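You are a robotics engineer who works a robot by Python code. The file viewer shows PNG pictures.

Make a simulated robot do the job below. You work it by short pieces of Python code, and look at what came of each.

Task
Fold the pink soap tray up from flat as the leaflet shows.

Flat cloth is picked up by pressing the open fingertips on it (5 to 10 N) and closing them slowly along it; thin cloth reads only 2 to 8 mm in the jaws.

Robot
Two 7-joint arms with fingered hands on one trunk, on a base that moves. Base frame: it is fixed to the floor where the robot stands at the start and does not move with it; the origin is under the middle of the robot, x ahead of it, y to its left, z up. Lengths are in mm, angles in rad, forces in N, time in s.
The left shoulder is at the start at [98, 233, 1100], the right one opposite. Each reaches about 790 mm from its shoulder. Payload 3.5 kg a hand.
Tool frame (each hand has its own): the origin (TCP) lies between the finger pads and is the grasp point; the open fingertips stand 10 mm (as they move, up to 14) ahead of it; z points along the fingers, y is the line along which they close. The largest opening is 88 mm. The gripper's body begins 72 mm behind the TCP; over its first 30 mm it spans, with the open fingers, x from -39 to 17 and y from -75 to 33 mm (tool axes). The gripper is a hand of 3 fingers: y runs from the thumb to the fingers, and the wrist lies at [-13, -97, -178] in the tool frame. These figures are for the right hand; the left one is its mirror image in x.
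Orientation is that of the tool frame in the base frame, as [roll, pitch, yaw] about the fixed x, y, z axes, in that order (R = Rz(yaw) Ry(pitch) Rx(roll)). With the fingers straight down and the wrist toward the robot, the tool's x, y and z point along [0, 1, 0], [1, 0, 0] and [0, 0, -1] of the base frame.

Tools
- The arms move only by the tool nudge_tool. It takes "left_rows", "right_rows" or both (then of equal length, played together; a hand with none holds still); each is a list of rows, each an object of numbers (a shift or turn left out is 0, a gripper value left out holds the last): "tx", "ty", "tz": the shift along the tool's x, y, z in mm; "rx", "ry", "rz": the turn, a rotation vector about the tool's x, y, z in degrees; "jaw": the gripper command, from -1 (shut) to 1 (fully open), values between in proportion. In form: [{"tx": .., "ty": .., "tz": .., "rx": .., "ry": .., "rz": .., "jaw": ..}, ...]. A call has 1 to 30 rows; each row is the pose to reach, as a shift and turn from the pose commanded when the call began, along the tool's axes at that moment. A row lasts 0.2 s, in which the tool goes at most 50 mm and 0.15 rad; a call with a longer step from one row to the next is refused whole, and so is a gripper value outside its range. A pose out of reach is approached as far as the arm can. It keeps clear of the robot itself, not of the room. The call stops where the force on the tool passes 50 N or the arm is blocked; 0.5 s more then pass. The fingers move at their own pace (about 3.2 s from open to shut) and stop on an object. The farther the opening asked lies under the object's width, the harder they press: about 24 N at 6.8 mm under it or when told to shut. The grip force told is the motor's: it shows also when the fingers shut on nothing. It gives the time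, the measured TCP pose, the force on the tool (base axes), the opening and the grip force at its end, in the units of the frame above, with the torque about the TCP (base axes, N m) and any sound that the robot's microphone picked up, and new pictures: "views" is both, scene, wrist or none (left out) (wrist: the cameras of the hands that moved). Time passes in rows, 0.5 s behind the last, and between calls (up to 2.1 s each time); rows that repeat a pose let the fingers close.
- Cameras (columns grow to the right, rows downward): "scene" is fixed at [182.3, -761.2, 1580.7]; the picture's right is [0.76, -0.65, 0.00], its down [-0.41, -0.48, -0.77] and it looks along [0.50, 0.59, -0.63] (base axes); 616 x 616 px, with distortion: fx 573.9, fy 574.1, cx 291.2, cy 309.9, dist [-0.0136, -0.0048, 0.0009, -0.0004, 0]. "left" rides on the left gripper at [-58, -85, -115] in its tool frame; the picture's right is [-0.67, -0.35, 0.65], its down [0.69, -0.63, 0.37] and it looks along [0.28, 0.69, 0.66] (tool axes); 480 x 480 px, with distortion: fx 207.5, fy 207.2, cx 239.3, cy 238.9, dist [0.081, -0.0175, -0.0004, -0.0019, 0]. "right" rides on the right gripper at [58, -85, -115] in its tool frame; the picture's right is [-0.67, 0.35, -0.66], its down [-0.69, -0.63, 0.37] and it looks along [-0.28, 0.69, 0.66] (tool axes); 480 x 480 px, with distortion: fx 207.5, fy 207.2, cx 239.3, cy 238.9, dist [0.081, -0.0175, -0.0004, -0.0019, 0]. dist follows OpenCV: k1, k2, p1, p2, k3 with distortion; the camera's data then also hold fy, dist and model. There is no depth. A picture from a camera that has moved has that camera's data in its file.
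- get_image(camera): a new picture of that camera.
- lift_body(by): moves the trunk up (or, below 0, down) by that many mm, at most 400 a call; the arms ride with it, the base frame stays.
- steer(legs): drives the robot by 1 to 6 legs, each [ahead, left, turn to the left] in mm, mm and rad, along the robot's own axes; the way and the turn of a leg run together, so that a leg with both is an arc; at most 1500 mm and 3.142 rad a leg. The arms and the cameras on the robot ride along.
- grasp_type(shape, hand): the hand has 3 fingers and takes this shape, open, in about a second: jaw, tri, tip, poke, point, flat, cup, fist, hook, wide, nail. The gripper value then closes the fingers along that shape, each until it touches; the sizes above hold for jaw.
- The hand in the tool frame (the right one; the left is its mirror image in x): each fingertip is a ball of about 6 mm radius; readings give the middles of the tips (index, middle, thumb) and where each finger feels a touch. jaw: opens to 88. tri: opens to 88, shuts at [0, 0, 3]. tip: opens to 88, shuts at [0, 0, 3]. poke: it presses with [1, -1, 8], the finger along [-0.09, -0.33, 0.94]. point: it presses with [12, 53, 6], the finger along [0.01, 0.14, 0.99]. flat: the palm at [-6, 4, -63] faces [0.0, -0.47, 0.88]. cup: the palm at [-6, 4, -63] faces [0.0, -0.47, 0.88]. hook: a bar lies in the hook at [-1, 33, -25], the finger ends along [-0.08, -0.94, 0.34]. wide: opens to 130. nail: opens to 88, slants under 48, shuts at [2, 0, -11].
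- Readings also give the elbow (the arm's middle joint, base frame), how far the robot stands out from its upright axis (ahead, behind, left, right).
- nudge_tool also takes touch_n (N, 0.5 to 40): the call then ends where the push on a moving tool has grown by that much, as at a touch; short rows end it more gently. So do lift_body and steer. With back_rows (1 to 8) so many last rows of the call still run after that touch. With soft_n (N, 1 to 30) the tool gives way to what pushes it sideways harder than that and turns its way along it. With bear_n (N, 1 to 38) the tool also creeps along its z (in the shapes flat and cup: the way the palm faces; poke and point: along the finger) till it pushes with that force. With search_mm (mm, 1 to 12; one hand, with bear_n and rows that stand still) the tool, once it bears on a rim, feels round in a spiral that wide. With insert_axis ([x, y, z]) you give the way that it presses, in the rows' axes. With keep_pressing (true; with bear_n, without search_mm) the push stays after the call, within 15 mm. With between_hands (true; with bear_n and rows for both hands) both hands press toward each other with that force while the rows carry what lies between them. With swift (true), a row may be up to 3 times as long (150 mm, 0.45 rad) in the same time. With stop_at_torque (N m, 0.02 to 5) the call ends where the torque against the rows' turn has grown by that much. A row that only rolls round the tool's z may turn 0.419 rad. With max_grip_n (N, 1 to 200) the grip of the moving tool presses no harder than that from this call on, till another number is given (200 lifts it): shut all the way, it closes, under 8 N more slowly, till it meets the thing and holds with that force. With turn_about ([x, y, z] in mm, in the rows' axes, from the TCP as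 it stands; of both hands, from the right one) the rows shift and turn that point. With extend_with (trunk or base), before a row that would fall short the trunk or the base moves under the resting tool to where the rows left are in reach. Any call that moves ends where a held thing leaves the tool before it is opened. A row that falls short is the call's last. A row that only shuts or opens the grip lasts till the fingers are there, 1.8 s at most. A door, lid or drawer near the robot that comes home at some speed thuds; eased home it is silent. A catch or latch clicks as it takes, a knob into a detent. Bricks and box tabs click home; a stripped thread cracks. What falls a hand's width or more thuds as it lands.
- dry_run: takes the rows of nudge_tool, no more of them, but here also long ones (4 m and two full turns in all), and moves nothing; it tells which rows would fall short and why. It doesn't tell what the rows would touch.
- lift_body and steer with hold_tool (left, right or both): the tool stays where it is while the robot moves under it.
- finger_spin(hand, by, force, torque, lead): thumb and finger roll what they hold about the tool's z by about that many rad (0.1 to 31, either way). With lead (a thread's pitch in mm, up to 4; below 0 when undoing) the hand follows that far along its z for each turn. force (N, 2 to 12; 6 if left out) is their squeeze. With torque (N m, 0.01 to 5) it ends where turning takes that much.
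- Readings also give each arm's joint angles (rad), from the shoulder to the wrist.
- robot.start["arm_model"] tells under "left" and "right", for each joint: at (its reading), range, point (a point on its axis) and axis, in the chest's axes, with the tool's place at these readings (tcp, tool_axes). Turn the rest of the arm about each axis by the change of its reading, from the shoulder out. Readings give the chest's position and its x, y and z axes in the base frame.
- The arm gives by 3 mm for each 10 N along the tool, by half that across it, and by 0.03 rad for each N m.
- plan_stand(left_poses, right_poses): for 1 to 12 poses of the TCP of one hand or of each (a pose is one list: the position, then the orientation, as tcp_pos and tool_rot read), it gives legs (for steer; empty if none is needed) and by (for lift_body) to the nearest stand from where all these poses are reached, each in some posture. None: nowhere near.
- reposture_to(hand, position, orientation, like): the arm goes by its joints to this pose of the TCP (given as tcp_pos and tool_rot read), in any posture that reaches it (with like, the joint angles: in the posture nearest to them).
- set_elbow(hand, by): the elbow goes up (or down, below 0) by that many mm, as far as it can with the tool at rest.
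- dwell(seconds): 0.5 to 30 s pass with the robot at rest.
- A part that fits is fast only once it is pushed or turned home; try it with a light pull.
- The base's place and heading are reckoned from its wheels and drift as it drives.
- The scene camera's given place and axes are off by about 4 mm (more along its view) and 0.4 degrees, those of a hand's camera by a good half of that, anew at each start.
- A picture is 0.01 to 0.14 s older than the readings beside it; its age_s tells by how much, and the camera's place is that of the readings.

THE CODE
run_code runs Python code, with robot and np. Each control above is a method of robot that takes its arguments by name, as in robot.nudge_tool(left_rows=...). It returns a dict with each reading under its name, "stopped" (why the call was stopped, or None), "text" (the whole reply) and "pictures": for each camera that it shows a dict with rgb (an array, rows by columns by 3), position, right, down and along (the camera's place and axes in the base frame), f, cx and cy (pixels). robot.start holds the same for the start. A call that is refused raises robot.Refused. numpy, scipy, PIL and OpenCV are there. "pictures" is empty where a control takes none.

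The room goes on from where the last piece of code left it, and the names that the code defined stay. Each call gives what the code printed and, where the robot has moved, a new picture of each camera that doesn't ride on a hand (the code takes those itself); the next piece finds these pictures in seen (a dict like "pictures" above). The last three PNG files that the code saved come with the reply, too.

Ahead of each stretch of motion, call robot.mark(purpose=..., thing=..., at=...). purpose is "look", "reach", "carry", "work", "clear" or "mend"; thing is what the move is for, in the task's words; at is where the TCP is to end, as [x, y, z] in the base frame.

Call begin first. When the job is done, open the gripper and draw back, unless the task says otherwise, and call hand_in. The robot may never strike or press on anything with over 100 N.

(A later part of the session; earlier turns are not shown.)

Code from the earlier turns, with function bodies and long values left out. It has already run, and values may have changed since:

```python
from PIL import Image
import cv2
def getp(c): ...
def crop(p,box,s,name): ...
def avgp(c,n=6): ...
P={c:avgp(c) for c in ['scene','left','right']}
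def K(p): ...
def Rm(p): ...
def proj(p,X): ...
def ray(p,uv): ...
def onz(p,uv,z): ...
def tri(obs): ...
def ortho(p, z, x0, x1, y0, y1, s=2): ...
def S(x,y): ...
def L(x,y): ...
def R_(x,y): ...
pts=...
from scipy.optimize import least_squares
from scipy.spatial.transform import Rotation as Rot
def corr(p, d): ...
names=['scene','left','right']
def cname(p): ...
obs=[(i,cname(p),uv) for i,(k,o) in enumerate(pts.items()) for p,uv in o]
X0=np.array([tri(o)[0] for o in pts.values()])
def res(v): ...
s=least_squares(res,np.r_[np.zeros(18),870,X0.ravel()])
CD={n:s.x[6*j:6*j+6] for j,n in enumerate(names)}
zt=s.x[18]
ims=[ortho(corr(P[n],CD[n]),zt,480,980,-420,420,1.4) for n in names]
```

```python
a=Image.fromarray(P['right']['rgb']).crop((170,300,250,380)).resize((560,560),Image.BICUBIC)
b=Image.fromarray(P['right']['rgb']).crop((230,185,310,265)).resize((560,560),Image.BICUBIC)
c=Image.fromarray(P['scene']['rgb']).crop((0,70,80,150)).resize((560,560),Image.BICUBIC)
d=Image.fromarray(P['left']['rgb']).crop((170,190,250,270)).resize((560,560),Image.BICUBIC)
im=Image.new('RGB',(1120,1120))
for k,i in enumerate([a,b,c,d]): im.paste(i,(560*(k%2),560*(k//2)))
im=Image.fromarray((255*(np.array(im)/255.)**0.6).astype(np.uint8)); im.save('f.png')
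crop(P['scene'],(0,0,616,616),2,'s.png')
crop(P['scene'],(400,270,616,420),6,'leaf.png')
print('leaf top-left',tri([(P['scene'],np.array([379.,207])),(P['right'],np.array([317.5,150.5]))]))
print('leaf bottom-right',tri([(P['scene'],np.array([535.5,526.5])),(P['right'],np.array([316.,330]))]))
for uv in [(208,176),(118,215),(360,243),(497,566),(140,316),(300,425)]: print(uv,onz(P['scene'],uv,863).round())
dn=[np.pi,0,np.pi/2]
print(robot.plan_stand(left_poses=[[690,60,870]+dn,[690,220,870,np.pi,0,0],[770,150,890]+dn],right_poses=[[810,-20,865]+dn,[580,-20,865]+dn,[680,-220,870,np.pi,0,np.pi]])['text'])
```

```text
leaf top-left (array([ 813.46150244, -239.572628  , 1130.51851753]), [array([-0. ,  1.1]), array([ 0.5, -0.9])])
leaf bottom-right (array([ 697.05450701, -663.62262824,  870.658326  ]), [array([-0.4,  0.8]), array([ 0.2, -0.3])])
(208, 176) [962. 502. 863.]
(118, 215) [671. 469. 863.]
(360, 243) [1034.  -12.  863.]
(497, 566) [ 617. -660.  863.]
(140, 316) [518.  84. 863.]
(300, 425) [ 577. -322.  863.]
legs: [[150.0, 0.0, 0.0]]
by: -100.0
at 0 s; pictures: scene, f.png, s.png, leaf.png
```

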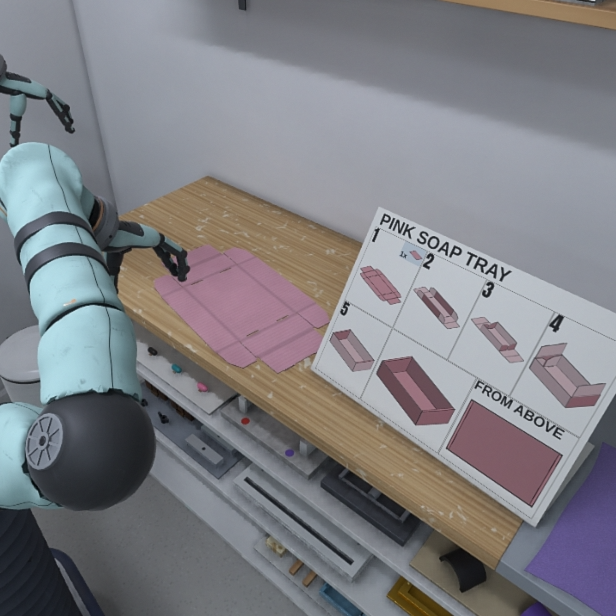

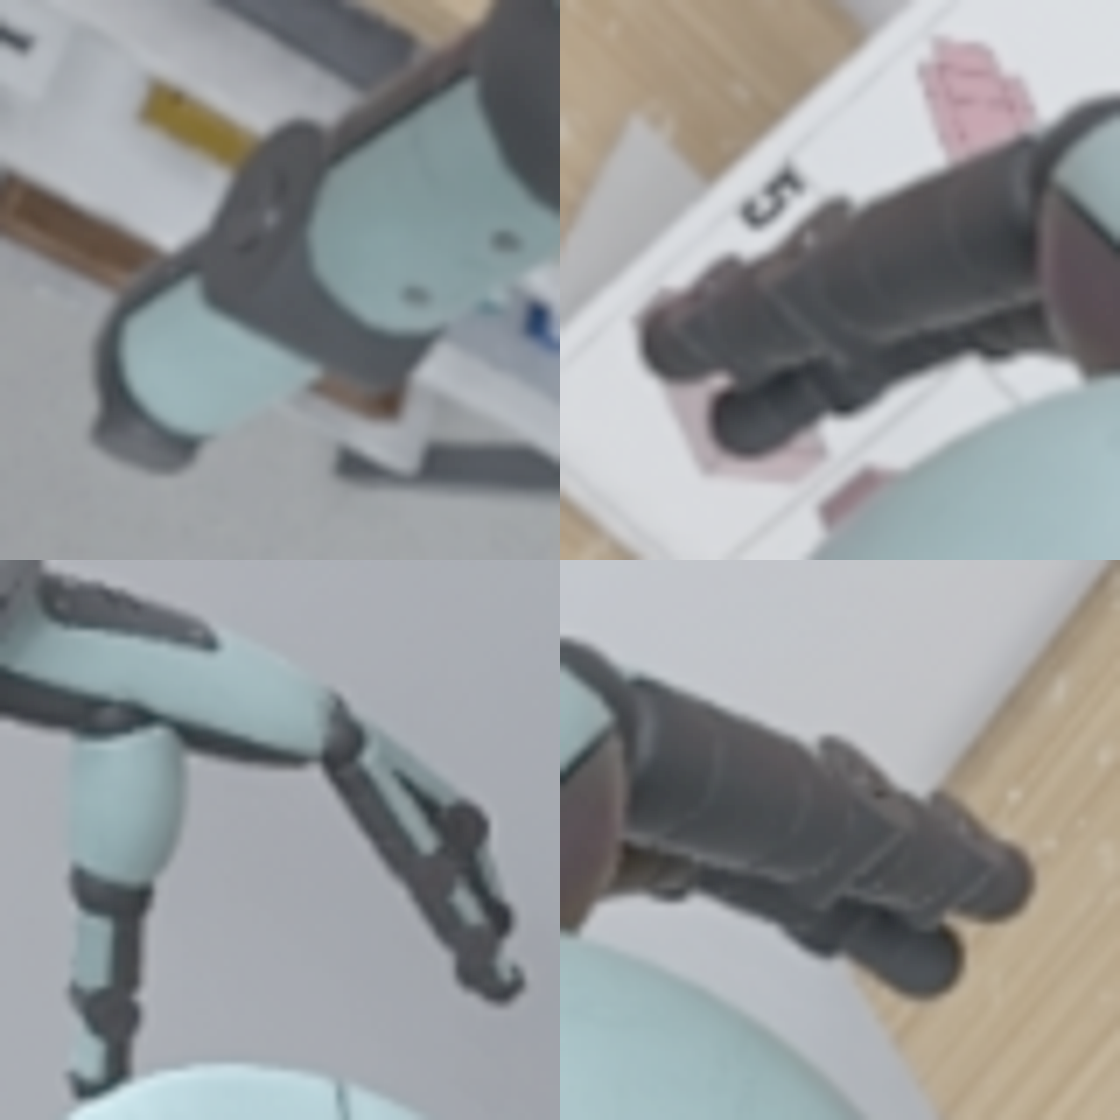

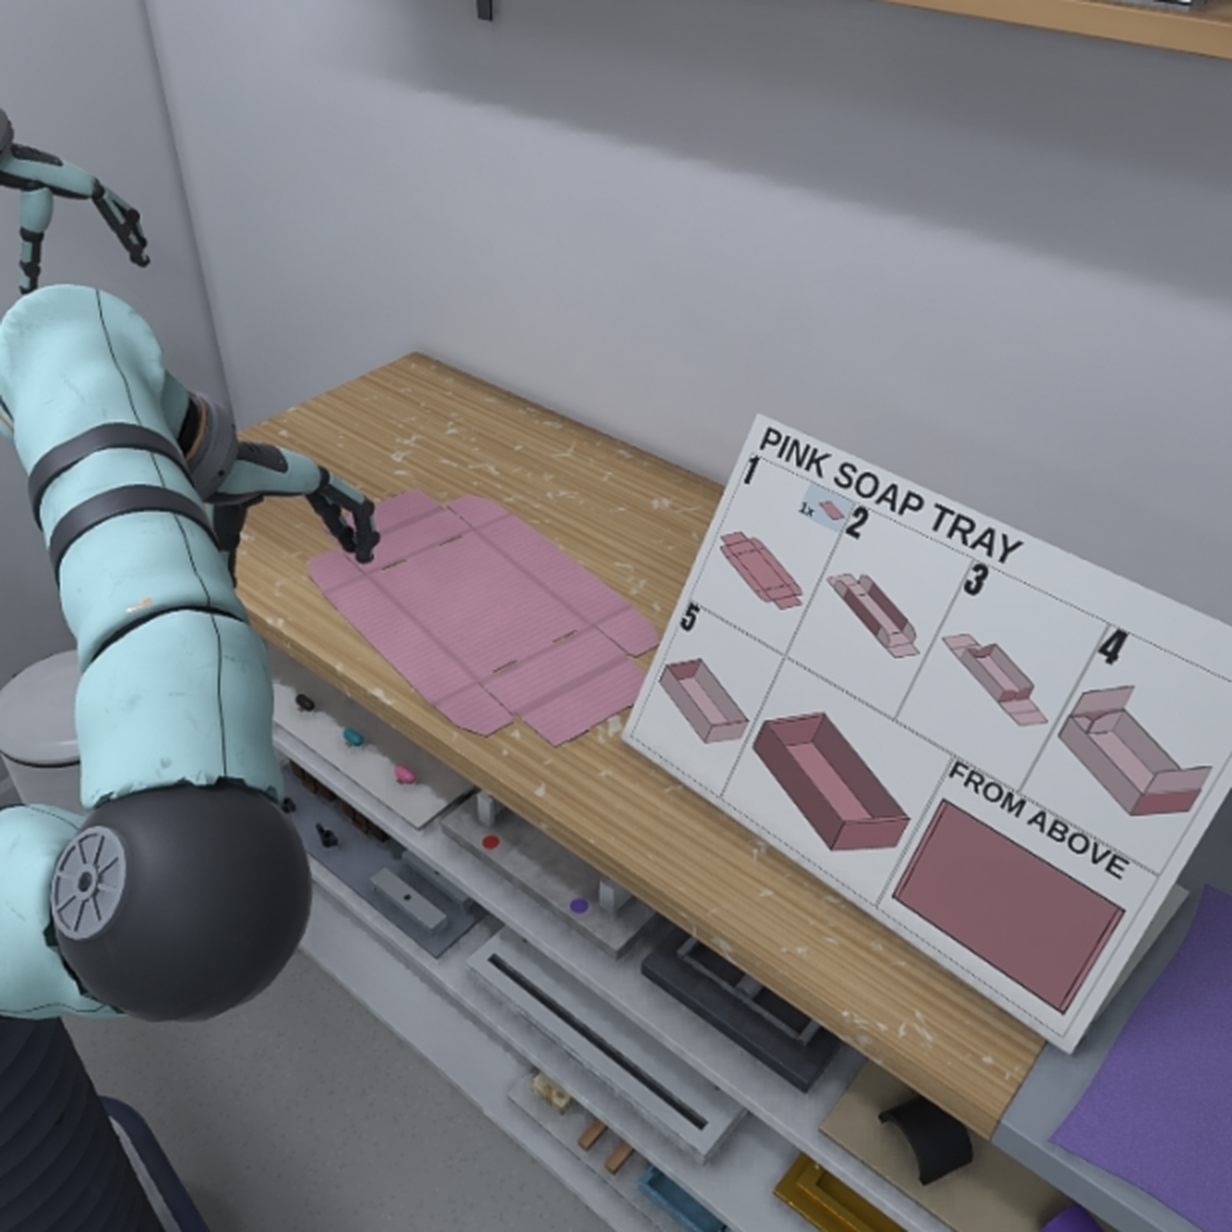

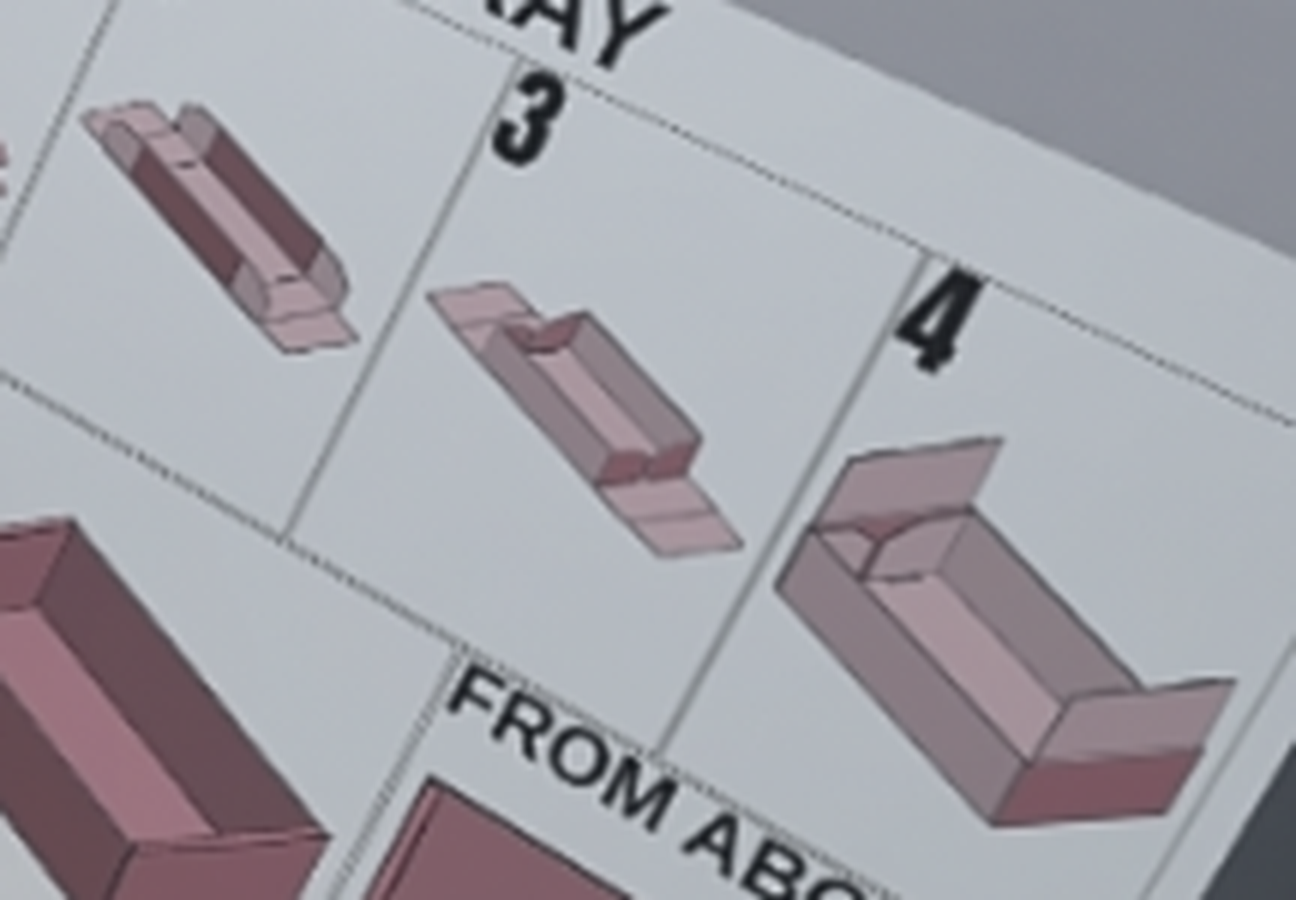

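```python
AM=robot.start['arm_model']
def fk(h,q,full=False):
    m=AM[h]; R=np.eye(3); t=np.zeros(3); pts_=[]
    for i in range(7):
        p=np.array(m['point'][i]); ax=np.array(m['axis'][i]); ax=ax/np.linalg.norm(ax)
        pts_.append(R@p+t)
        Ri=Rot.from_rotvec(ax*(q[i]-m['at'][i])).as_matrix()
        t=R@(p-Ri@p)+t; R=R@Ri
    pos=R@np.array(m['tcp'])+t; Rt=R@np.array(m['tool_axes']).T
    return (pos,Rt,np.array(pts_)) if full else (pos,Rt)
def chest(r): return np.array(r['chest position']),np.array(r['chest axes']).T
def rpy2R(r): return Rot.from_euler('xyz',r).as_matrix()
def R2rpy(R): return Rot.from_matrix(R).as_euler('xyz')
def Rx(d): return Rot.from_euler('x',d,degrees=True).as_matrix()
def Ry(d): return Rot.from_euler('y',d,degrees=True).as_matrix()
def Rz(d): return Rot.from_euler('z',d,degrees=True).as_matrix()
RD=np.array([[0,1,0],[1,0,0],[0,0,-1.]]).T
st=robot.start
for h in ['left','right']:
    cp,cR=chest(st); p,R,J=fk(h,st[h+'_joint angles'],True); print(h,(cp+cR@p).round(1),st[h+'_tcp_pos']); print((cp+J@cR.T).round())
def ik(h,pos,R,ch,q0,w=0.02):
    cp,cR=ch; lo,hi=np.array(AM[h]['range']).T
    def f(q):
        p,Rt=fk(h,q)
        return np.r_[(cp+cR@p-pos)/100,Rot.from_matrix(cR@Rt@R.T).as_rotvec(),w*(q-q0)]
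    s=least_squares(f,np.clip(q0,lo+.02,hi-.02),bounds=(lo+.01,hi-.01))
    return s.x,np.linalg.norm(s.fun[:3])*100,np.linalg.norm(s.fun[3:6])
from scipy.spatial.transform import Slerp
def simpath(h,poses,ch,q0):
    q=np.array(q0); cp,cR=ch; p,R=fk(h,q); p=cp+cR@p; R=cR@R
    for name,p1,R1 in poses:
        sl=Slerp([0,1],Rot.from_matrix([R,R1]))
        for s_ in np.linspace(0,1,7)[1:]:
            q,e,er=ik(h,p+(np.array(p1)-p)*s_,sl(s_).as_matrix(),ch,q)
        p,R=np.array(p1,float),R1
        J=cp+fk(h,q,True)[2]@cR.T
        print(' ',h,name,q.round(2),round(e,1),round(er,3),'elbow',J[3].round(),'wrist',J[5].round())
for adv in [150,200]:
    ch=(np.array(st['chest position'])+[adv,0,0],chest(st)[1]); print(adv)
    simpath('right',[('far',[790,-60,865],Rz(10)@RD),('near',[595,-50,865],Rz(10)@RD),('ear',[770,-160,885],Rz(10)@RD),('hold',[690,-60,865],Rz(85)@RD),('end',[640,-195,865],Rz(80)@RD),('end up',[685,-80,960],Rz(87)@RD),('pinch',[685,-110,885],Rz(87)@RD)],ch,st['right_joint angles'])
    simpath('left',[('hold',[695,40,872],Rz(-90)@RD),('ear',[770,140,885],Rz(-60)@RD),('end',[700,185,865],Rz(-93)@RD),('end up',[695,70,960],Rz(-93)@RD),('pinch',[695,96,885],Rz(-93)@RD)],ch,st['left_joint angles'])
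```

```text
left [ 478.8  250.1 1182.8] [484.3, 250.8, 1179.7]
[[  74.  173. 1079.]
 [  98.  232. 1099.]
 [ 139.  308. 1126.]
 [ 252.  469. 1207.]
 [ 306.  415. 1266.]
 [ 381.  263. 1360.]
 [ 415.  263. 1316.]]
right [ 422.3 -192.5 1131.6] [426.3, -193.1, 1128.3]
[[  74. -173. 1079.]
 [  97. -232. 1102.]
 [ 135. -308. 1135.]
 [ 241. -467. 1227.]
 [ 282. -390. 1266.]
 [ 325. -205. 1309.]
 [ 358. -205. 1265.]]
150
  right far [ 1.58  0.72 -1.3   1.47 -2.55  1.3  -2.45] 0.0 0.0 elbow [ 535. -325. 1071.] wrist [ 697.  -89. 1043.]
  right near [ 1.65  0.87 -1.47  2.26 -2.85  1.7  -1.97] 0.0 0.0 elbow [ 523. -360. 1101.] wrist [ 502.  -79. 1043.]
  right ear [ 1.57  1.05 -1.33  1.69 -2.42  1.21 -2.48] 0.0 0.0 elbow [ 495. -409. 1100.] wrist [ 677. -189. 1063.]
  right hold [ 2.3   0.62 -2.56  1.56 -2.45 -0.65 -1.67] 0.0 0.002 elbow [ 514. -255. 1244.] wrist [ 694. -158. 1043.]
  right end [ 2.28  1.12 -2.56  1.83 -2.85 -0.59 -1.64] 1.3 0.043 elbow [ 460. -396. 1242.] wrist [ 638. -299. 1038.]
  right end up [ 2.45  0.81 -2.47  1.59 -2.75 -0.83 -1.31] 0.0 0.0 elbow [ 479. -298. 1287.] wrist [ 693. -177. 1138.]
  right pinch [ 2.27  0.84 -2.45  1.6  -2.8  -0.71 -1.48] 0.0 0.0 elbow [ 500. -318. 1245.] wrist [ 693. -207. 1063.]
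  left hold [ 1.21  0.6  -0.66  1.47  1.98 -1.68 -0.17] 0.0 0.0 elbow [509. 328. 970.] wrist [ 708.  137. 1050.]
  left ear [ 1.18  0.75 -0.57  1.39  1.8  -1.54  0.04] 0.0 0.0 elbow [495. 373. 986.] wrist [ 733.  230. 1063.]
  left end [ 1.06  0.85 -0.51  1.45  2.23 -1.84 -0.42] 0.0 0.0 elbow [468. 406. 975.] wrist [ 718.  281. 1043.]
  left end up [ 1.36  0.72 -0.63  1.47  2.25 -1.83 -0.1 ] 0.0 0.0 elbow [ 520.  348. 1026.] wrist [ 713.  166. 1138.]
  left pinch [ 1.18  0.72 -0.6   1.49  2.13 -1.77 -0.25] 0.0 0.0 elbow [497. 363. 979.] wrist [ 713.  192. 1063.]
200
  right far [ 1.58  0.81 -1.33  1.72 -2.64  1.4  -2.32] 0.0 0.0 elbow [ 577. -349. 1077.] wrist [ 697.  -89. 1043.]
  right near [ 1.83  0.84 -1.65  2.42 -2.85  1.71 -1.72] 0.0 0.001 elbow [ 578. -338. 1142.] wrist [ 502.  -79. 1043.]
  right ear [ 1.73  1.16 -1.57  1.93 -2.42  1.13 -2.22] 0.0 0.0 elbow [ 530. -423. 1142.] wrist [ 677. -189. 1063.]
  right hold [ 2.38  0.68 -2.56  1.8  -2.38 -0.49 -1.85] 0.1 0.002 elbow [ 550. -267. 1266.] wrist [ 694. -158. 1043.]
  right end [ 2.27  1.27 -2.56  2.01 -2.85 -0.51 -1.77] 5.1 0.136 elbow [ 483. -431. 1234.] wrist [ 640. -313. 1025.]
  right end up [ 2.55  0.88 -2.5   1.83 -2.79 -0.67 -1.35] 0.0 0.0 elbow [ 505. -313. 1309.] wrist [ 693. -177. 1138.]
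  right pinch [ 2.35  0.92 -2.48  1.84 -2.85 -0.54 -1.54] 0.0 0.0 elbow [ 532. -336. 1264.] wrist [ 693. -207. 1063.]
  left hold [ 1.14  0.68 -0.68  1.72  1.96 -1.63 -0.03] 0.0 0.0 elbow [543. 355. 962.] wrist [ 708.  137. 1050.]
  left ear [ 1.08  0.85 -0.57  1.66  1.79 -1.52  0.19] 0.0 0.0 elbow [521. 406. 979.] wrist [ 733.  230. 1063.]
  left end [ 0.95  0.95 -0.49  1.7   2.23 -1.76 -0.34] 0.0 0.0 elbow [488. 438. 970.] wrist [ 718.  281. 1043.]
  left end up [ 1.3   0.81 -0.64  1.73  2.24 -1.76  0.01] 0.0 0.0 elbow [ 555.  376. 1021.] wrist [ 713.  166. 1138.]
  left pinch [ 1.1   0.8  -0.61  1.74  2.12 -1.7  -0.14] 0.0 0.0 elbow [527. 392. 973.] wrist [ 713.  192. 1063.]
at 0 s; pictures: none, as the robot has not moved
```

```python
ch0=chest(st)
for tgt in [[600,-80,1010],[520,-150,1080]]:
    qf,e,er=ik('right',np.array(tgt,float),Rz(10)@RD,ch0,np.array([1.6,1.0,-0.8,1.7,2.0,-2.0,1.4]))
    print(qf.round(2),e,er)
    q0=np.array(st['right_joint angles'])
    for s_ in np.linspace(0,1,9):
        p,R=fk('right',q0+(qf-q0)*s_); print('   ',(ch0[0]+ch0[1]@p).round(),(ch0[1]@R)[:,2].round(2))
ch=(np.array(st['chest position'])+[170,0,0],chest(st)[1])
RP=[('far',[790,-60,865],Rz(10)@RD),('near',[595,-50,865],Rz(10)@RD),('ear',[770,-160,885],Rz(10)@RD),('hold',[690,-60,865],Rz(85)@RD),('end',[640,-195,865],Rz(80)@RD),('end up',[685,-80,960],Rz(87)@RD),('pinch',[685,-110,885],Rz(87)@RD)]
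simpath('right',RP,ch,qf)
def rel(p0,R0,p,R,jaw=None):
    t=R0.T@(np.array(p)-p0); r=np.degrees(Rot.from_matrix(R0.T@R).as_rotvec())
    d=dict(zip(['tx','ty','tz','rx','ry','rz'],[float(x) for x in np.r_[t,r]]))
    if jaw is not None: d['jaw']=float(np.clip(jaw,-1,1))
    return d
p0=np.array(st['right_tcp_pos']);R0=rpy2R(st['right_tool_rot'])
print(robot.dry_run(right_rows=[rel(p0,R0,np.array(p)-[170,0,0],R) for n,p,R in RP])['text'])
```

```text
[ 1.58  0.8  -0.87  1.66  1.62 -1.87  1.52] 0.006839098642833033 0.000188232401523696
    [ 422. -193. 1132.] [ 0.  0. -1.]
    [ 403.  -87. 1141.] [-0.24  0.51 -0.83]
    [ 382.   -3. 1203.] [-0.42  0.87 -0.25]
    [ 406.   32. 1294.] [-0.21  0.87  0.45]
    [ 489.   19. 1348.] [0.38 0.55 0.74]
    [ 590.  -18. 1321.] [0.91 0.18 0.38]
    [ 653.  -50. 1223.] [ 0.95 -0.02 -0.31]
    [ 651.  -69. 1104.] [ 0.54 -0.04 -0.84]
    [ 600.  -80. 1010.] [-0. -0. -1.]
[ 1.64  1.13 -0.78  1.98  1.97 -2.    1.65] 0.00834189311973074 0.00019501540390823316
    [ 422. -193. 1132.] [ 0.  0. -1.]
    [ 389.  -91. 1143.] [-0.24  0.52 -0.82]
    [ 355.  -14. 1212.] [-0.42  0.88 -0.22]
    [ 369.   10. 1310.] [-0.19  0.85  0.49]
    [ 444.  -14. 1369.] [0.43 0.52 0.74]
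    [ 535.  -58. 1345.] [0.93 0.18 0.32]
    [ 584.  -97. 1255.] [ 0.93  0.01 -0.37]
    [ 572. -126. 1153.] [ 0.5  -0.01 -0.87]
    [ 520. -150. 1080.] [-0. -0. -1.]
  right far [ 1.35  0.66 -0.96  1.56  1.23 -1.59  1.42] 0.0 0.0 elbow [ 542. -329. 1008.] wrist [ 697.  -89. 1043.]
  right near [ 1.32  0.78 -1.13  2.32  1.4  -2.09  2.21] 0.0 0.0 elbow [ 528. -363. 1009.] wrist [ 502.  -79. 1043.]
  right ear [ 1.24  0.95 -0.87  1.78  1.34 -1.54  1.32] 0.0 0.0 elbow [ 502. -414. 1023.] wrist [ 677. -189. 1063.]
  right hold [ 1.19  0.77 -0.78  1.66  1.96 -1.47 -0.1 ] 0.0 0.0 elbow [ 514. -374.  985.] wrist [ 694. -158. 1043.]
  right end [ 0.88  1.17 -0.58  1.93  2.1  -1.41 -0.21] 0.0 0.0 elbow [ 423. -481. 1003.] wrist [ 636. -293. 1043.]
  right end up [ 1.36  0.89 -0.74  1.69  2.21 -1.61 -0.02] 0.0 0.0 elbow [ 523. -390. 1044.] wrist [ 693. -177. 1138.]
  right pinch [ 1.16  0.9  -0.72  1.7   2.1  -1.54 -0.17] 0.0 0.0 elbow [ 498. -409. 1000.] wrist [ 693. -207. 1063.]
right hand would fall short: row 4, 5, 6, 7 (row 4: joint 7 at its end (1 is at the shoulder); short by 60.0 mm and 0.593 rad; another posture of the arm reaches the last pose; with extend_with the robot looks for a place from which the rows are in reach)
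right fingertips at the last pose, as now bent (base frame): [[511.0, -59.0, 886.0], [525.0, -59.0, 885.0], [511.0, -159.0, 887.0]]
at 0 s; pictures: scene
```

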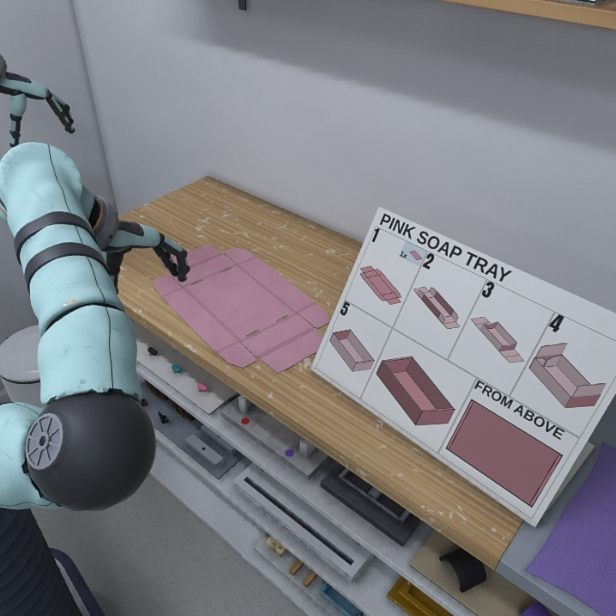

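```python
qf,e,er=ik('right',np.array([590,-60,1020.]),Rz(8)@RD,ch0,np.array([1.5,0.9,-0.85,1.7,1.6,-1.9,1.5]))
robot.mark(purpose='reach',thing='pink soap tray',at=[590,-60,1020])
try:
    r=robot.reposture_to(hand='right',position=[590,-60,1020],orientation=[float(x) for x in R2rpy(Rz(8)@RD)],like=[float(x) for x in qf])
    print(r['text'])
except robot.Refused as ex: print('refused',ex)
```

```text
t: 5.0
left_tcp_pos: [483.0, 252.5, 1179.3]
left_tool_rot: [-3.141, 0.004, 1.572]
left_force: [-0.1, -0.4, -0.2]
left_torque: [-0.02, -0.02, -0.04]
left_grip_width: 88.0
left_grasp_force: 0.0
left_shape: jaw
left_fingertips: [[-5.2, 49.2, 1.9], [9.3, 50.3, 3.3], [0.2, -49.1, 1.4]]
left_joint angles: [1.89, 1.461, -0.824, 1.911, 2.327, -2.138, 1.655]
left_elbow: [254.0, 470.3, 1207.0]
right_tcp_pos: [590.4, -60.4, 1019.0]
right_tool_rot: [3.139, 0.002, 1.715]
right_force: [0.4, 0.1, -0.1]
right_torque: [-0.01, -0.01, -0.02]
right_grip_width: 87.8
right_grasp_force: 0.1
right_shape: jaw
right_fingertips: [[4.8, 48.1, 1.9], [-8.3, 50.1, 3.6], [-0.1, -49.7, 1.7]]
right_joint angles: [1.635, 0.773, -0.888, 1.693, 1.662, -1.944, 1.644]
right_elbow: [381.3, -335.5, 1102.3]
trunk travel left (down, up): [-168.0, 287.0]
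robot x, y, heading: [2.4, -1.2, -0.001]
stands out: [656.0, 231.0, 540.0, 404.0]
chest position: [39.5, 1.2, 1086.1]
chest axes: [[0.9755, -0.0001, -0.22], [0.0, 1.0, -0.0007], [0.22, 0.0007, 0.9755]]
at 5 s; pictures: scene
```

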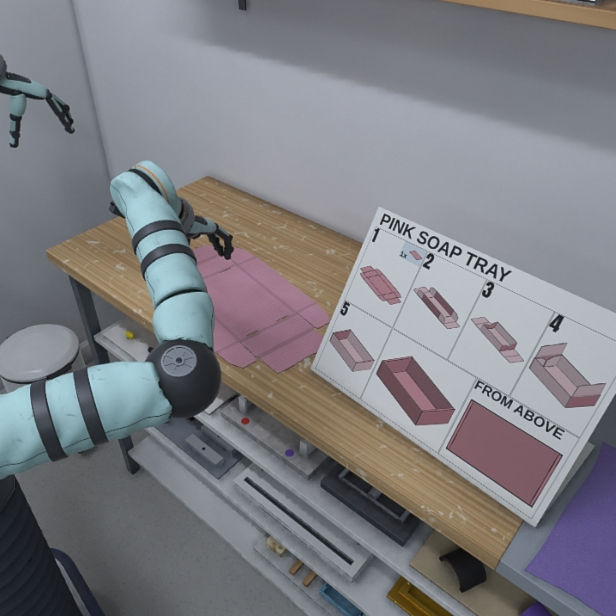

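```python
P1={c:avgp(c,4) for c in names}
robot.mark(purpose='reach',thing='pink soap tray',at=[760,-60,1020])
r=robot.steer(legs=[[170,0,0]])
print(r['text'])
r=robot.grasp_type(shape='nail',hand='right')
def show(r,hands=('left','right'),extra=False):
    print('t',r.get('t'),'stopped:',r['stopped'])
    for h in hands:
        print(' ',h,r[h+'_tcp_pos'],np.round(r[h+'_tool_rot'],3),'F',r[h+'_force'],'T',r[h+'_torque'],'w',r[h+'_grip_width'],'g',r[h+'_grasp_force'],'tips',r[h+'_fingertips'],'q',np.round(r[h+'_joint angles'],2),'elb',np.round(r[h+'_elbow']))
    known=set(st.keys())
    for k in r:
        if k not in known: print('  ',k,r[k])
show(r)
P2={c:avgp(c,4) for c in names}
crop(P2['left'],(0,0,480,480),2,'l.png');crop(P2['right'],(0,0,480,480),2,'r.png');crop(P1['right'],(0,0,480,480),2,'r1.png')
```

```text
t: 7.2
left_tcp_pos: [654.6, 251.4, 1180.7]
left_tool_rot: [-3.141, 0.004, 1.57]
left_force: [-0.4, 0.0, 0.0]
left_torque: [0.01, 0.01, 0.0]
left_grip_width: 88.0
left_grasp_force: 0.0
left_shape: jaw
left_fingertips: [[-5.2, 49.2, 1.9], [9.3, 50.3, 3.3], [0.2, -49.1, 1.4]]
left_joint angles: [1.892, 1.461, -0.824, 1.913, 2.328, -2.14, 1.655]
left_elbow: [424.5, 469.4, 1205.8]
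right_tcp_pos: [762.4, -59.8, 1020.5]
right_tool_rot: [3.14, 0.0, 1.714]
right_force: [0.1, 0.4, 0.5]
right_torque: [0.01, 0.03, 0.02]
right_grip_width: 87.8
right_grasp_force: 0.1
right_shape: jaw
right_fingertips: [[4.8, 48.1, 1.9], [-8.3, 50.1, 3.6], [-0.1, -49.7, 1.7]]
right_joint angles: [1.637, 0.773, -0.888, 1.693, 1.665, -1.944, 1.644]
right_elbow: [551.4, -335.1, 1100.3]
trunk travel left (down, up): [-167.0, 287.0]
robot x, y, heading: [169.0, -3.1, -0.003]
stands out: [656.0, 242.0, 540.0, 404.0]
chest position: [212.2, 2.1, 1086.0]
chest axes: [[0.9755, -0.0013, -0.2202], [0.0012, 1.0, -0.0007], [0.2202, 0.0004, 0.9755]]
t 8.1 stopped: None
  left [654.5, 251.4, 1180.6] [-3.141  0.004  1.57 ] F [0.2, 0.0, 0.1] T [-0.01, 0.01, -0.02] w 88.0 g 0.0 tips [[-5.2, 49.2, 1.9], [9.3, 50.3, 3.3], [0.2, -49.1, 1.4]] q [ 1.89  1.46 -0.82  1.91  2.33 -2.14  1.66] elb [ 426.  469. 1205.]
  right [762.3, -59.8, 1020.3] [3.14  0.    1.714] F [0.8, 1.3, -0.2] T [0.0, 0.0, 0.01] w 86.1 g 0.1 tips [[0.3, 48.3, 1.6], [-7.3, -2.4, -34.7], [-0.1, -49.7, 1.7]] q [ 1.64  0.77 -0.89  1.69  1.66 -1.94  1.64] elb [ 551. -335. 1100.]
at 8 s; pictures: scene, l.png, r.png, r1.png
```

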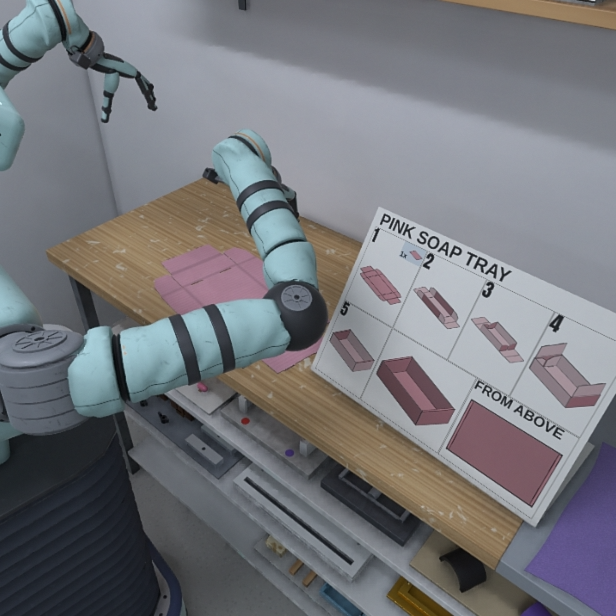

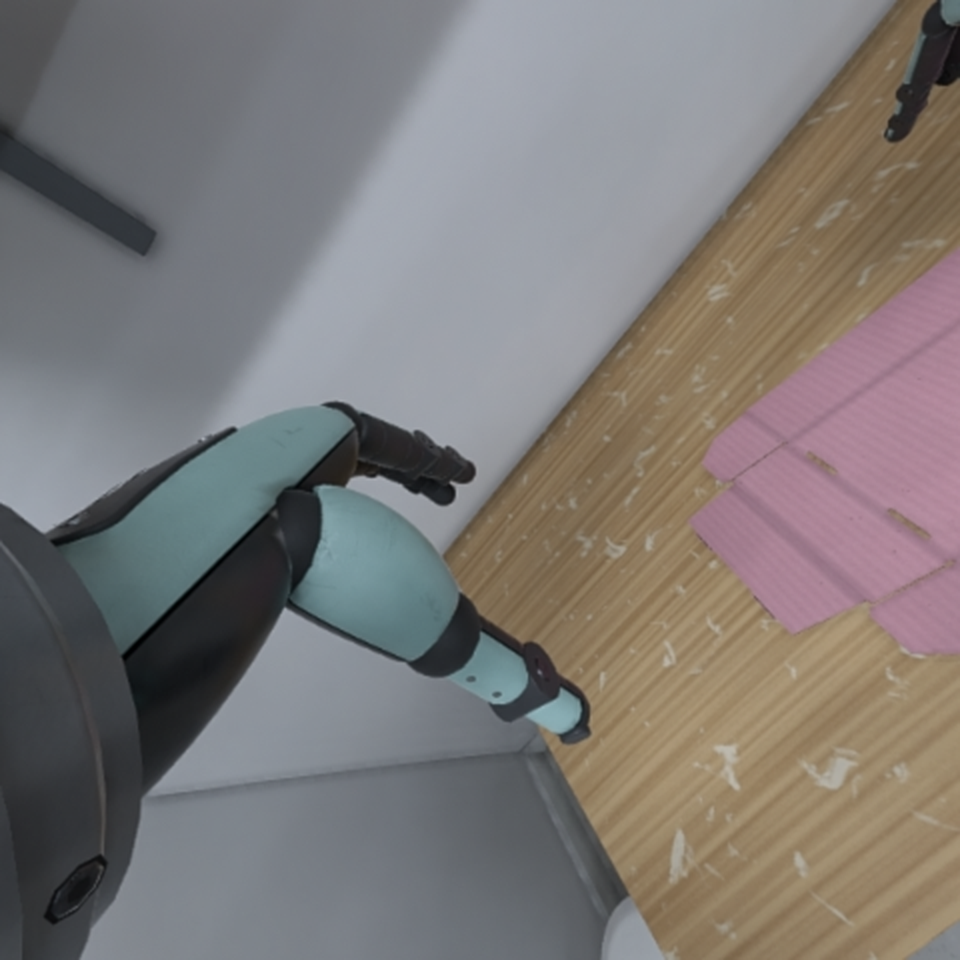

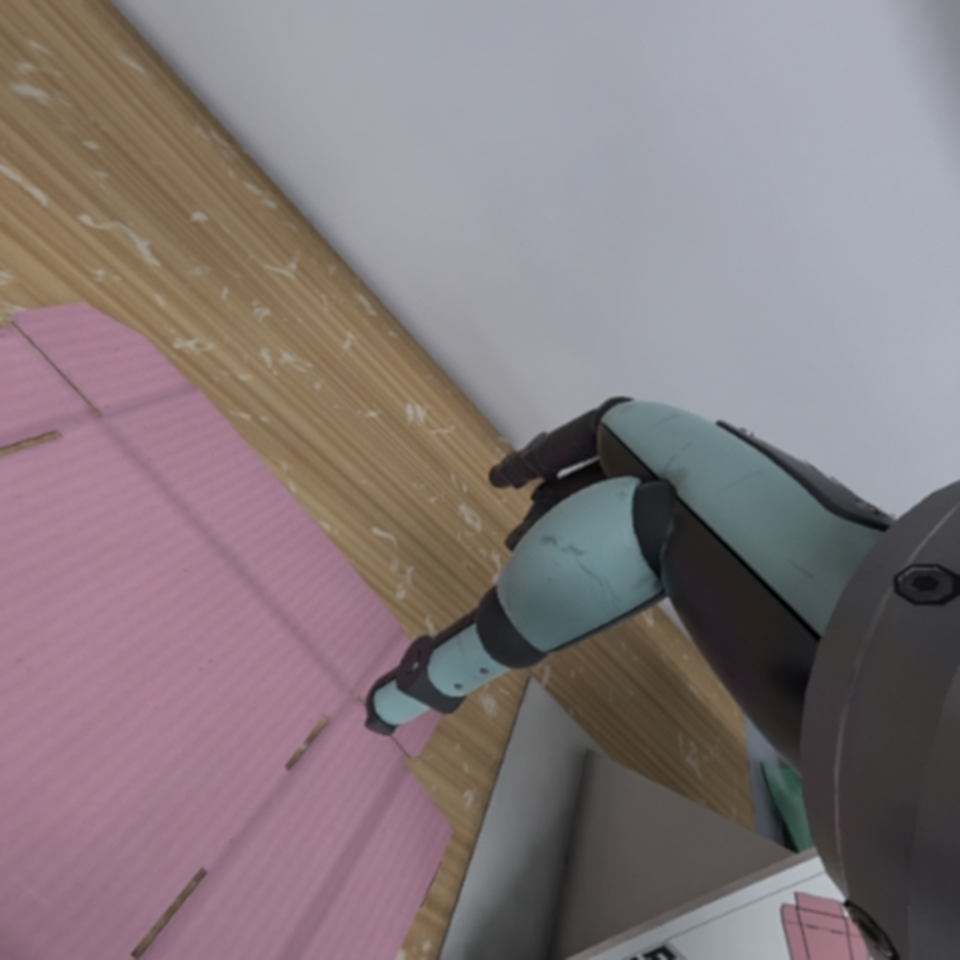

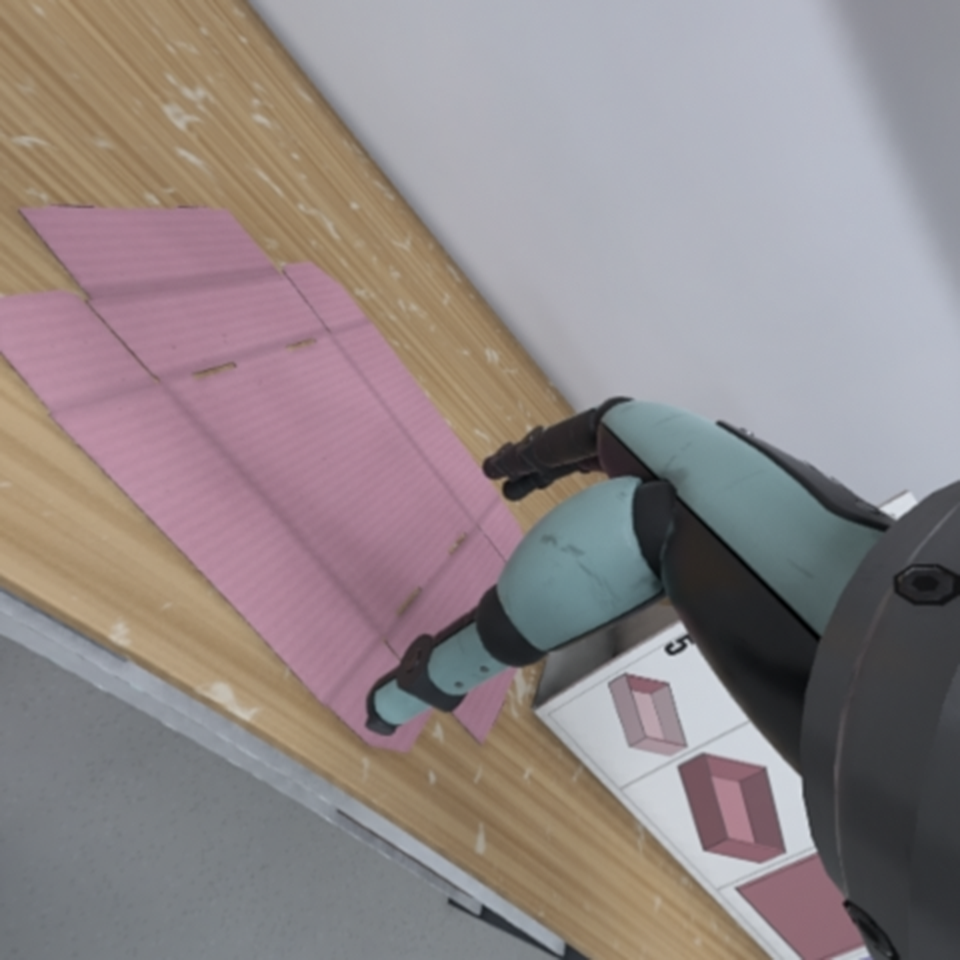

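```python
BOX={'o':np.array([691.9,-7.6,862.5]),'yaw':-2.8}
def B(p): return BOX['o']+np.array(p,float)@Rz(BOX['yaw']).T
def toB(p): return (np.array(p,float)-BOX['o'])@Rz(BOX['yaw'])
def orthoB(p,w,u0,u1,v0,v1,s=2,grid=True):
    us=np.arange(u1,u0,-1/s); vs=np.arange(v1,v0,-1/s)
    V,U=np.meshgrid(vs,us)
    uv=proj(p,B(np.stack([U.ravel(),V.ravel(),np.full(U.size,w)],1))).astype(np.float32)
    im=cv2.remap(p['rgb'],uv[:,0].reshape(U.shape),uv[:,1].reshape(U.shape),cv2.INTER_CUBIC)
    if grid:
        for u in range(int(np.ceil(u0/10))*10,int(u1)+1,10):
            y=int(round((u1-u)*s)); cv2.line(im,(0,y),(8,y),(0,0,255),1)
            if u%20==0: cv2.putText(im,str(u),(10,y+4),0,0.4,(0,0,255),1)
            for v in range(int(np.ceil(v0/10))*10,int(v1)+1,10):
                x=int(round((v1-v)*s))
                if 0<=x<im.shape[1] and 0<=y<im.shape[0]: im[y,x]=(0,0,255)
        for v in range(int(np.ceil(v0/10))*10,int(v1)+1,10):
            x=int(round((v1-v)*s)); cv2.line(im,(x,0),(x,8),(0,0,255),1)
            if v%20==0: cv2.putText(im,str(v),(x-12,20),0,0.4,(0,0,255),1)
    return im
Image.fromarray(orthoB(corr(P2['right'],CD['right']),1.7,-130,130,-240,180,3)).save('a.png')
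Image.fromarray(orthoB(corr(P1['right'],CD['right']),1.7,-130,130,-240,180,3)).save('b.png')
Image.fromarray(orthoB(corr(P2['left'],CD['left']),1.7,-130,130,-60,240,3)).save('c.png')
```

```text
at 8 s; pictures: a.png, b.png, c.png
```

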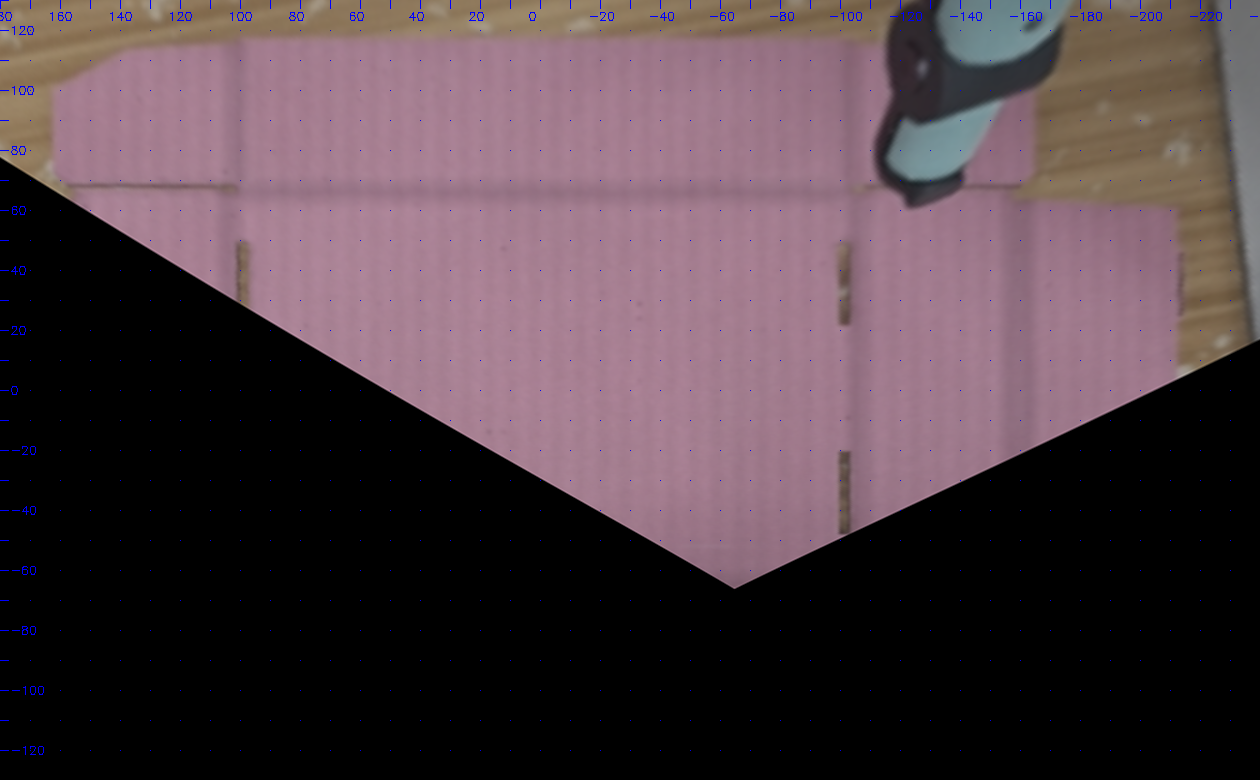

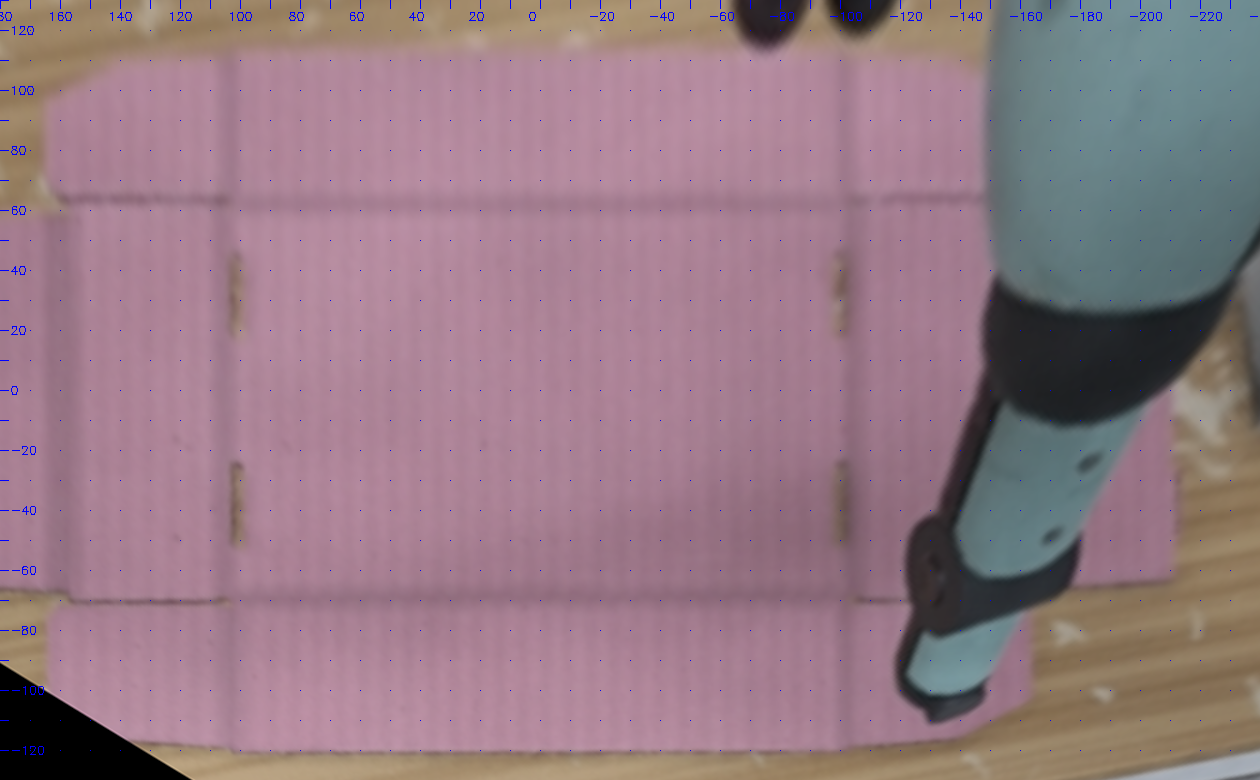

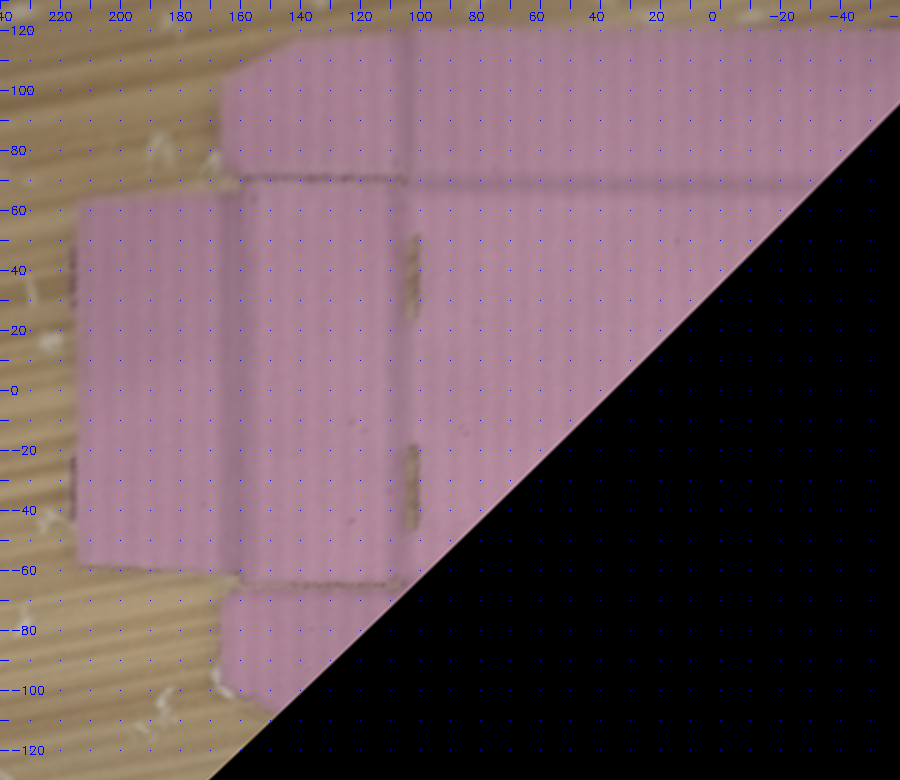

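```python
from scipy.interpolate import PchipInterpolator
BOX['o']=B([1,-0.5,0])
LAST=r
CMD={}
def meas(h,r=None):
    r=r or LAST; return np.array(r[h+'_tcp_pos'],float),rpy2R(r[h+'_tool_rot'])
def sync(h,comp=True):
    p,R=meas(h)
    if comp:
        F=np.array(LAST[h+'_force']); 
        if np.linalg.norm(F)>1.5: p=p-R@((R.T@F)*np.array([.15,.15,.3]))
    CMD[h]=(p,CMD[h][1] if h in CMD and np.linalg.norm(Rot.from_matrix(CMD[h][1].T@R).as_rotvec())<0.04 else R)
sync('left',False);sync('right',False)
def RB(yaw=0,pitch=0,roll=0):
    # yaw rel. to box; pitch>0 raises the fingers' side (about tool x); roll about tool y
    return Rz(BOX['yaw']+yaw)@RD@Rx(-pitch)@Ry(roll)
def J(w): return 2*w/88.-1
def path(h,wps,n=None,step=35,astep=0.125,ease=True,start=None):
    # wps: list of (pos,R,jaw or None); smooth curve through them
    p0,R0=start or CMD[h]
    ps=[p0]+[np.array(w[0],float) for w in wps]; Rs=[R0]+[w[1] for w in wps]
    d=[max(np.linalg.norm(ps[i+1]-ps[i])/step,np.linalg.norm(Rot.from_matrix(Rs[i].T@Rs[i+1]).as_rotvec())/astep,0.05) for i in range(len(wps))]
    T=np.r_[0,np.cumsum(d)]
    if n is None: n=int(np.ceil(T[-1]*(1.12 if ease else 1)))+(1 if ease else 0)
    s=np.arange(1,n+1)/n
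    if ease and n>3:
        v=np.ones(n); v[0]=v[-1]=.5; s=np.cumsum(v)/v.sum()
    t=np.minimum(s*T[-1],T[-1]); f=PchipInterpolator(T,np.array(ps)); sl=Slerp(T,Rot.from_matrix(Rs))
    out=[]
    for ti in t:
        k=min(np.searchsorted(T,ti-1e-9)-1,len(wps)-1)
        out.append((f(ti),sl(ti).as_matrix(),wps[k][2] if len(wps[k])>2 else None))
    return out
def mkrows(h,seq): return [rel(CMD[h][0],CMD[h][1],*s) for s in seq]
def pad(left,right):
    if left and right:
        n=max(len(left),len(right)); left=left+[left[-1]]*(n-len(left)); right=right+[right[-1]]*(n-len(right))
    return left,right
def dry(left=None,right=None):
    left,right=pad(left,right)
    a={h+'_rows':mkrows(h,s) for h,s in [('left',left),('right',right)] if s}
    t=robot.dry_run(**a)['text']; return '\n'.join(l for l in t.split('\n') if 'fingertips' not in l)
def tipsB(h,r=None):
    r=r or LAST; p,R=meas(h,r); return toB(p+np.array(r[h+'_fingertips'])@R.T)
def rep(r,hands=('left','right')):
    print('t',r.get('t'),'stopped:',r['stopped'])
    for h in hands:
        print(' ',h,'B',toB(r[h+'_tcp_pos']).round(1),'cmd',toB(CMD[h][0]).round(1),'F',r[h+'_force'],'T',r[h+'_torque'],'w',r[h+'_grip_width'],'g',r[h+'_grasp_force'],'\n     tipsB',tipsB(h,r).round(1).tolist(),'q',np.round(r[h+'_joint angles'],2),'elb',np.round(r[h+'_elbow']))
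    for k in r:
        if k not in st: print('  ',k,':',r[k])
def run(left=None,right=None,quiet=False,**kw):
    global LAST
    left,right=pad(left,right)
    a={h+'_rows':mkrows(h,s) for h,s in [('left',left),('right',right)] if s}
    r=robot.nudge_tool(**a,**kw); LAST=r
    for h,s in [('left',left),('right',right)]:
        if s:
            if not r['stopped']: CMD[h]=(np.array(s[-1][0]),s[-1][1])
            if r['stopped'] or 'bear_n' in kw or 'soft_n' in kw or 'short' in r['text']: sync(h)
    if not quiet: rep(r)
    return r
def mark(purpose,thing,p): robot.mark(purpose=purpose,thing=thing,at=[float(round(x,1)) for x in p])
def look(cams=('left','right'),s=2):
    global PP
    PP={c:avgp(c,3) for c in names}
    for c in cams: crop(PP[c],(0,0)+PP[c]['rgb'].shape[:2],s,c+'.png')
Lw=[(B([0,75,90]),RB(-80),J(66)),(B([0,55,28]),RB(-90),J(66))]
Lp=path('left',Lw)
Rp=path('right',[(B([100,-55,35]),RB(0),J(40))],n=len(Lp))
print(len(Lp),dry(Lp,Rp))
```

```text
17 every row is in reach
at 8 s; pictures: scene
```

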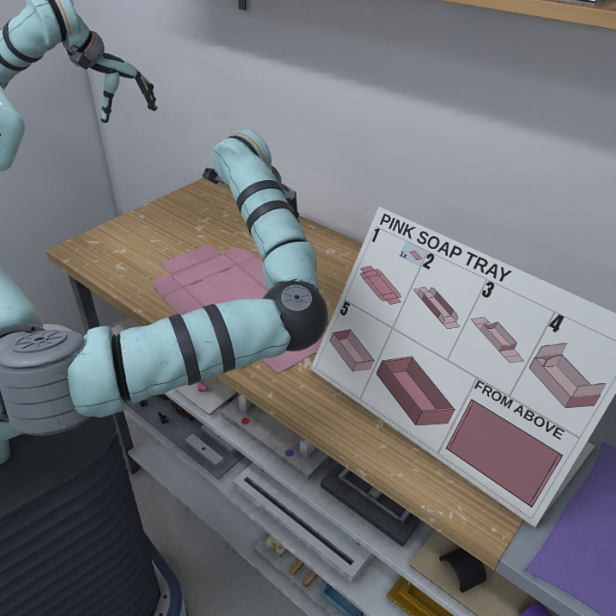

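```python
mark('reach','pink soap tray',Lp[-1][0])
r=run(Lp,Rp)
look()
```

```text
t 12.7 stopped: None
  left B [-1.4 53.9 28.9] cmd [-0. 55. 28.] F [-0.3, 0.8, 0.3] T [0.02, 0.01, 0.01] w 63.8 g 0.1 
     tipsB [[-6.8, 14.8, 26.2], [7.3, 15.4, 26.0], [-0.7, 94.2, 26.3]] q [ 1.19  0.63 -0.61  1.6   2.05 -1.77 -0.08] elb [530. 340. 968.]
  right B [100.2 -55.8  34.2] cmd [100. -55.  35.] F [0.2, 0.1, -0.3] T [0.01, 0.01, -0.04] w 40.4 g 0.0 
     tipsB [[126.4, -54.5, 45.0], [97.7, -63.2, 73.3], [73.9, -55.7, 45.8]] q [ 1.45  0.68 -1.    1.61  1.35 -1.81  1.75] elb [ 554. -323. 1037.]
   left joints allow a turn about the tool's z of : [1.047, -2.269]
   right joints allow a turn about the tool's z of : [1.571, -2.094]
at 13 s; pictures: scene, left.png, right.png
```

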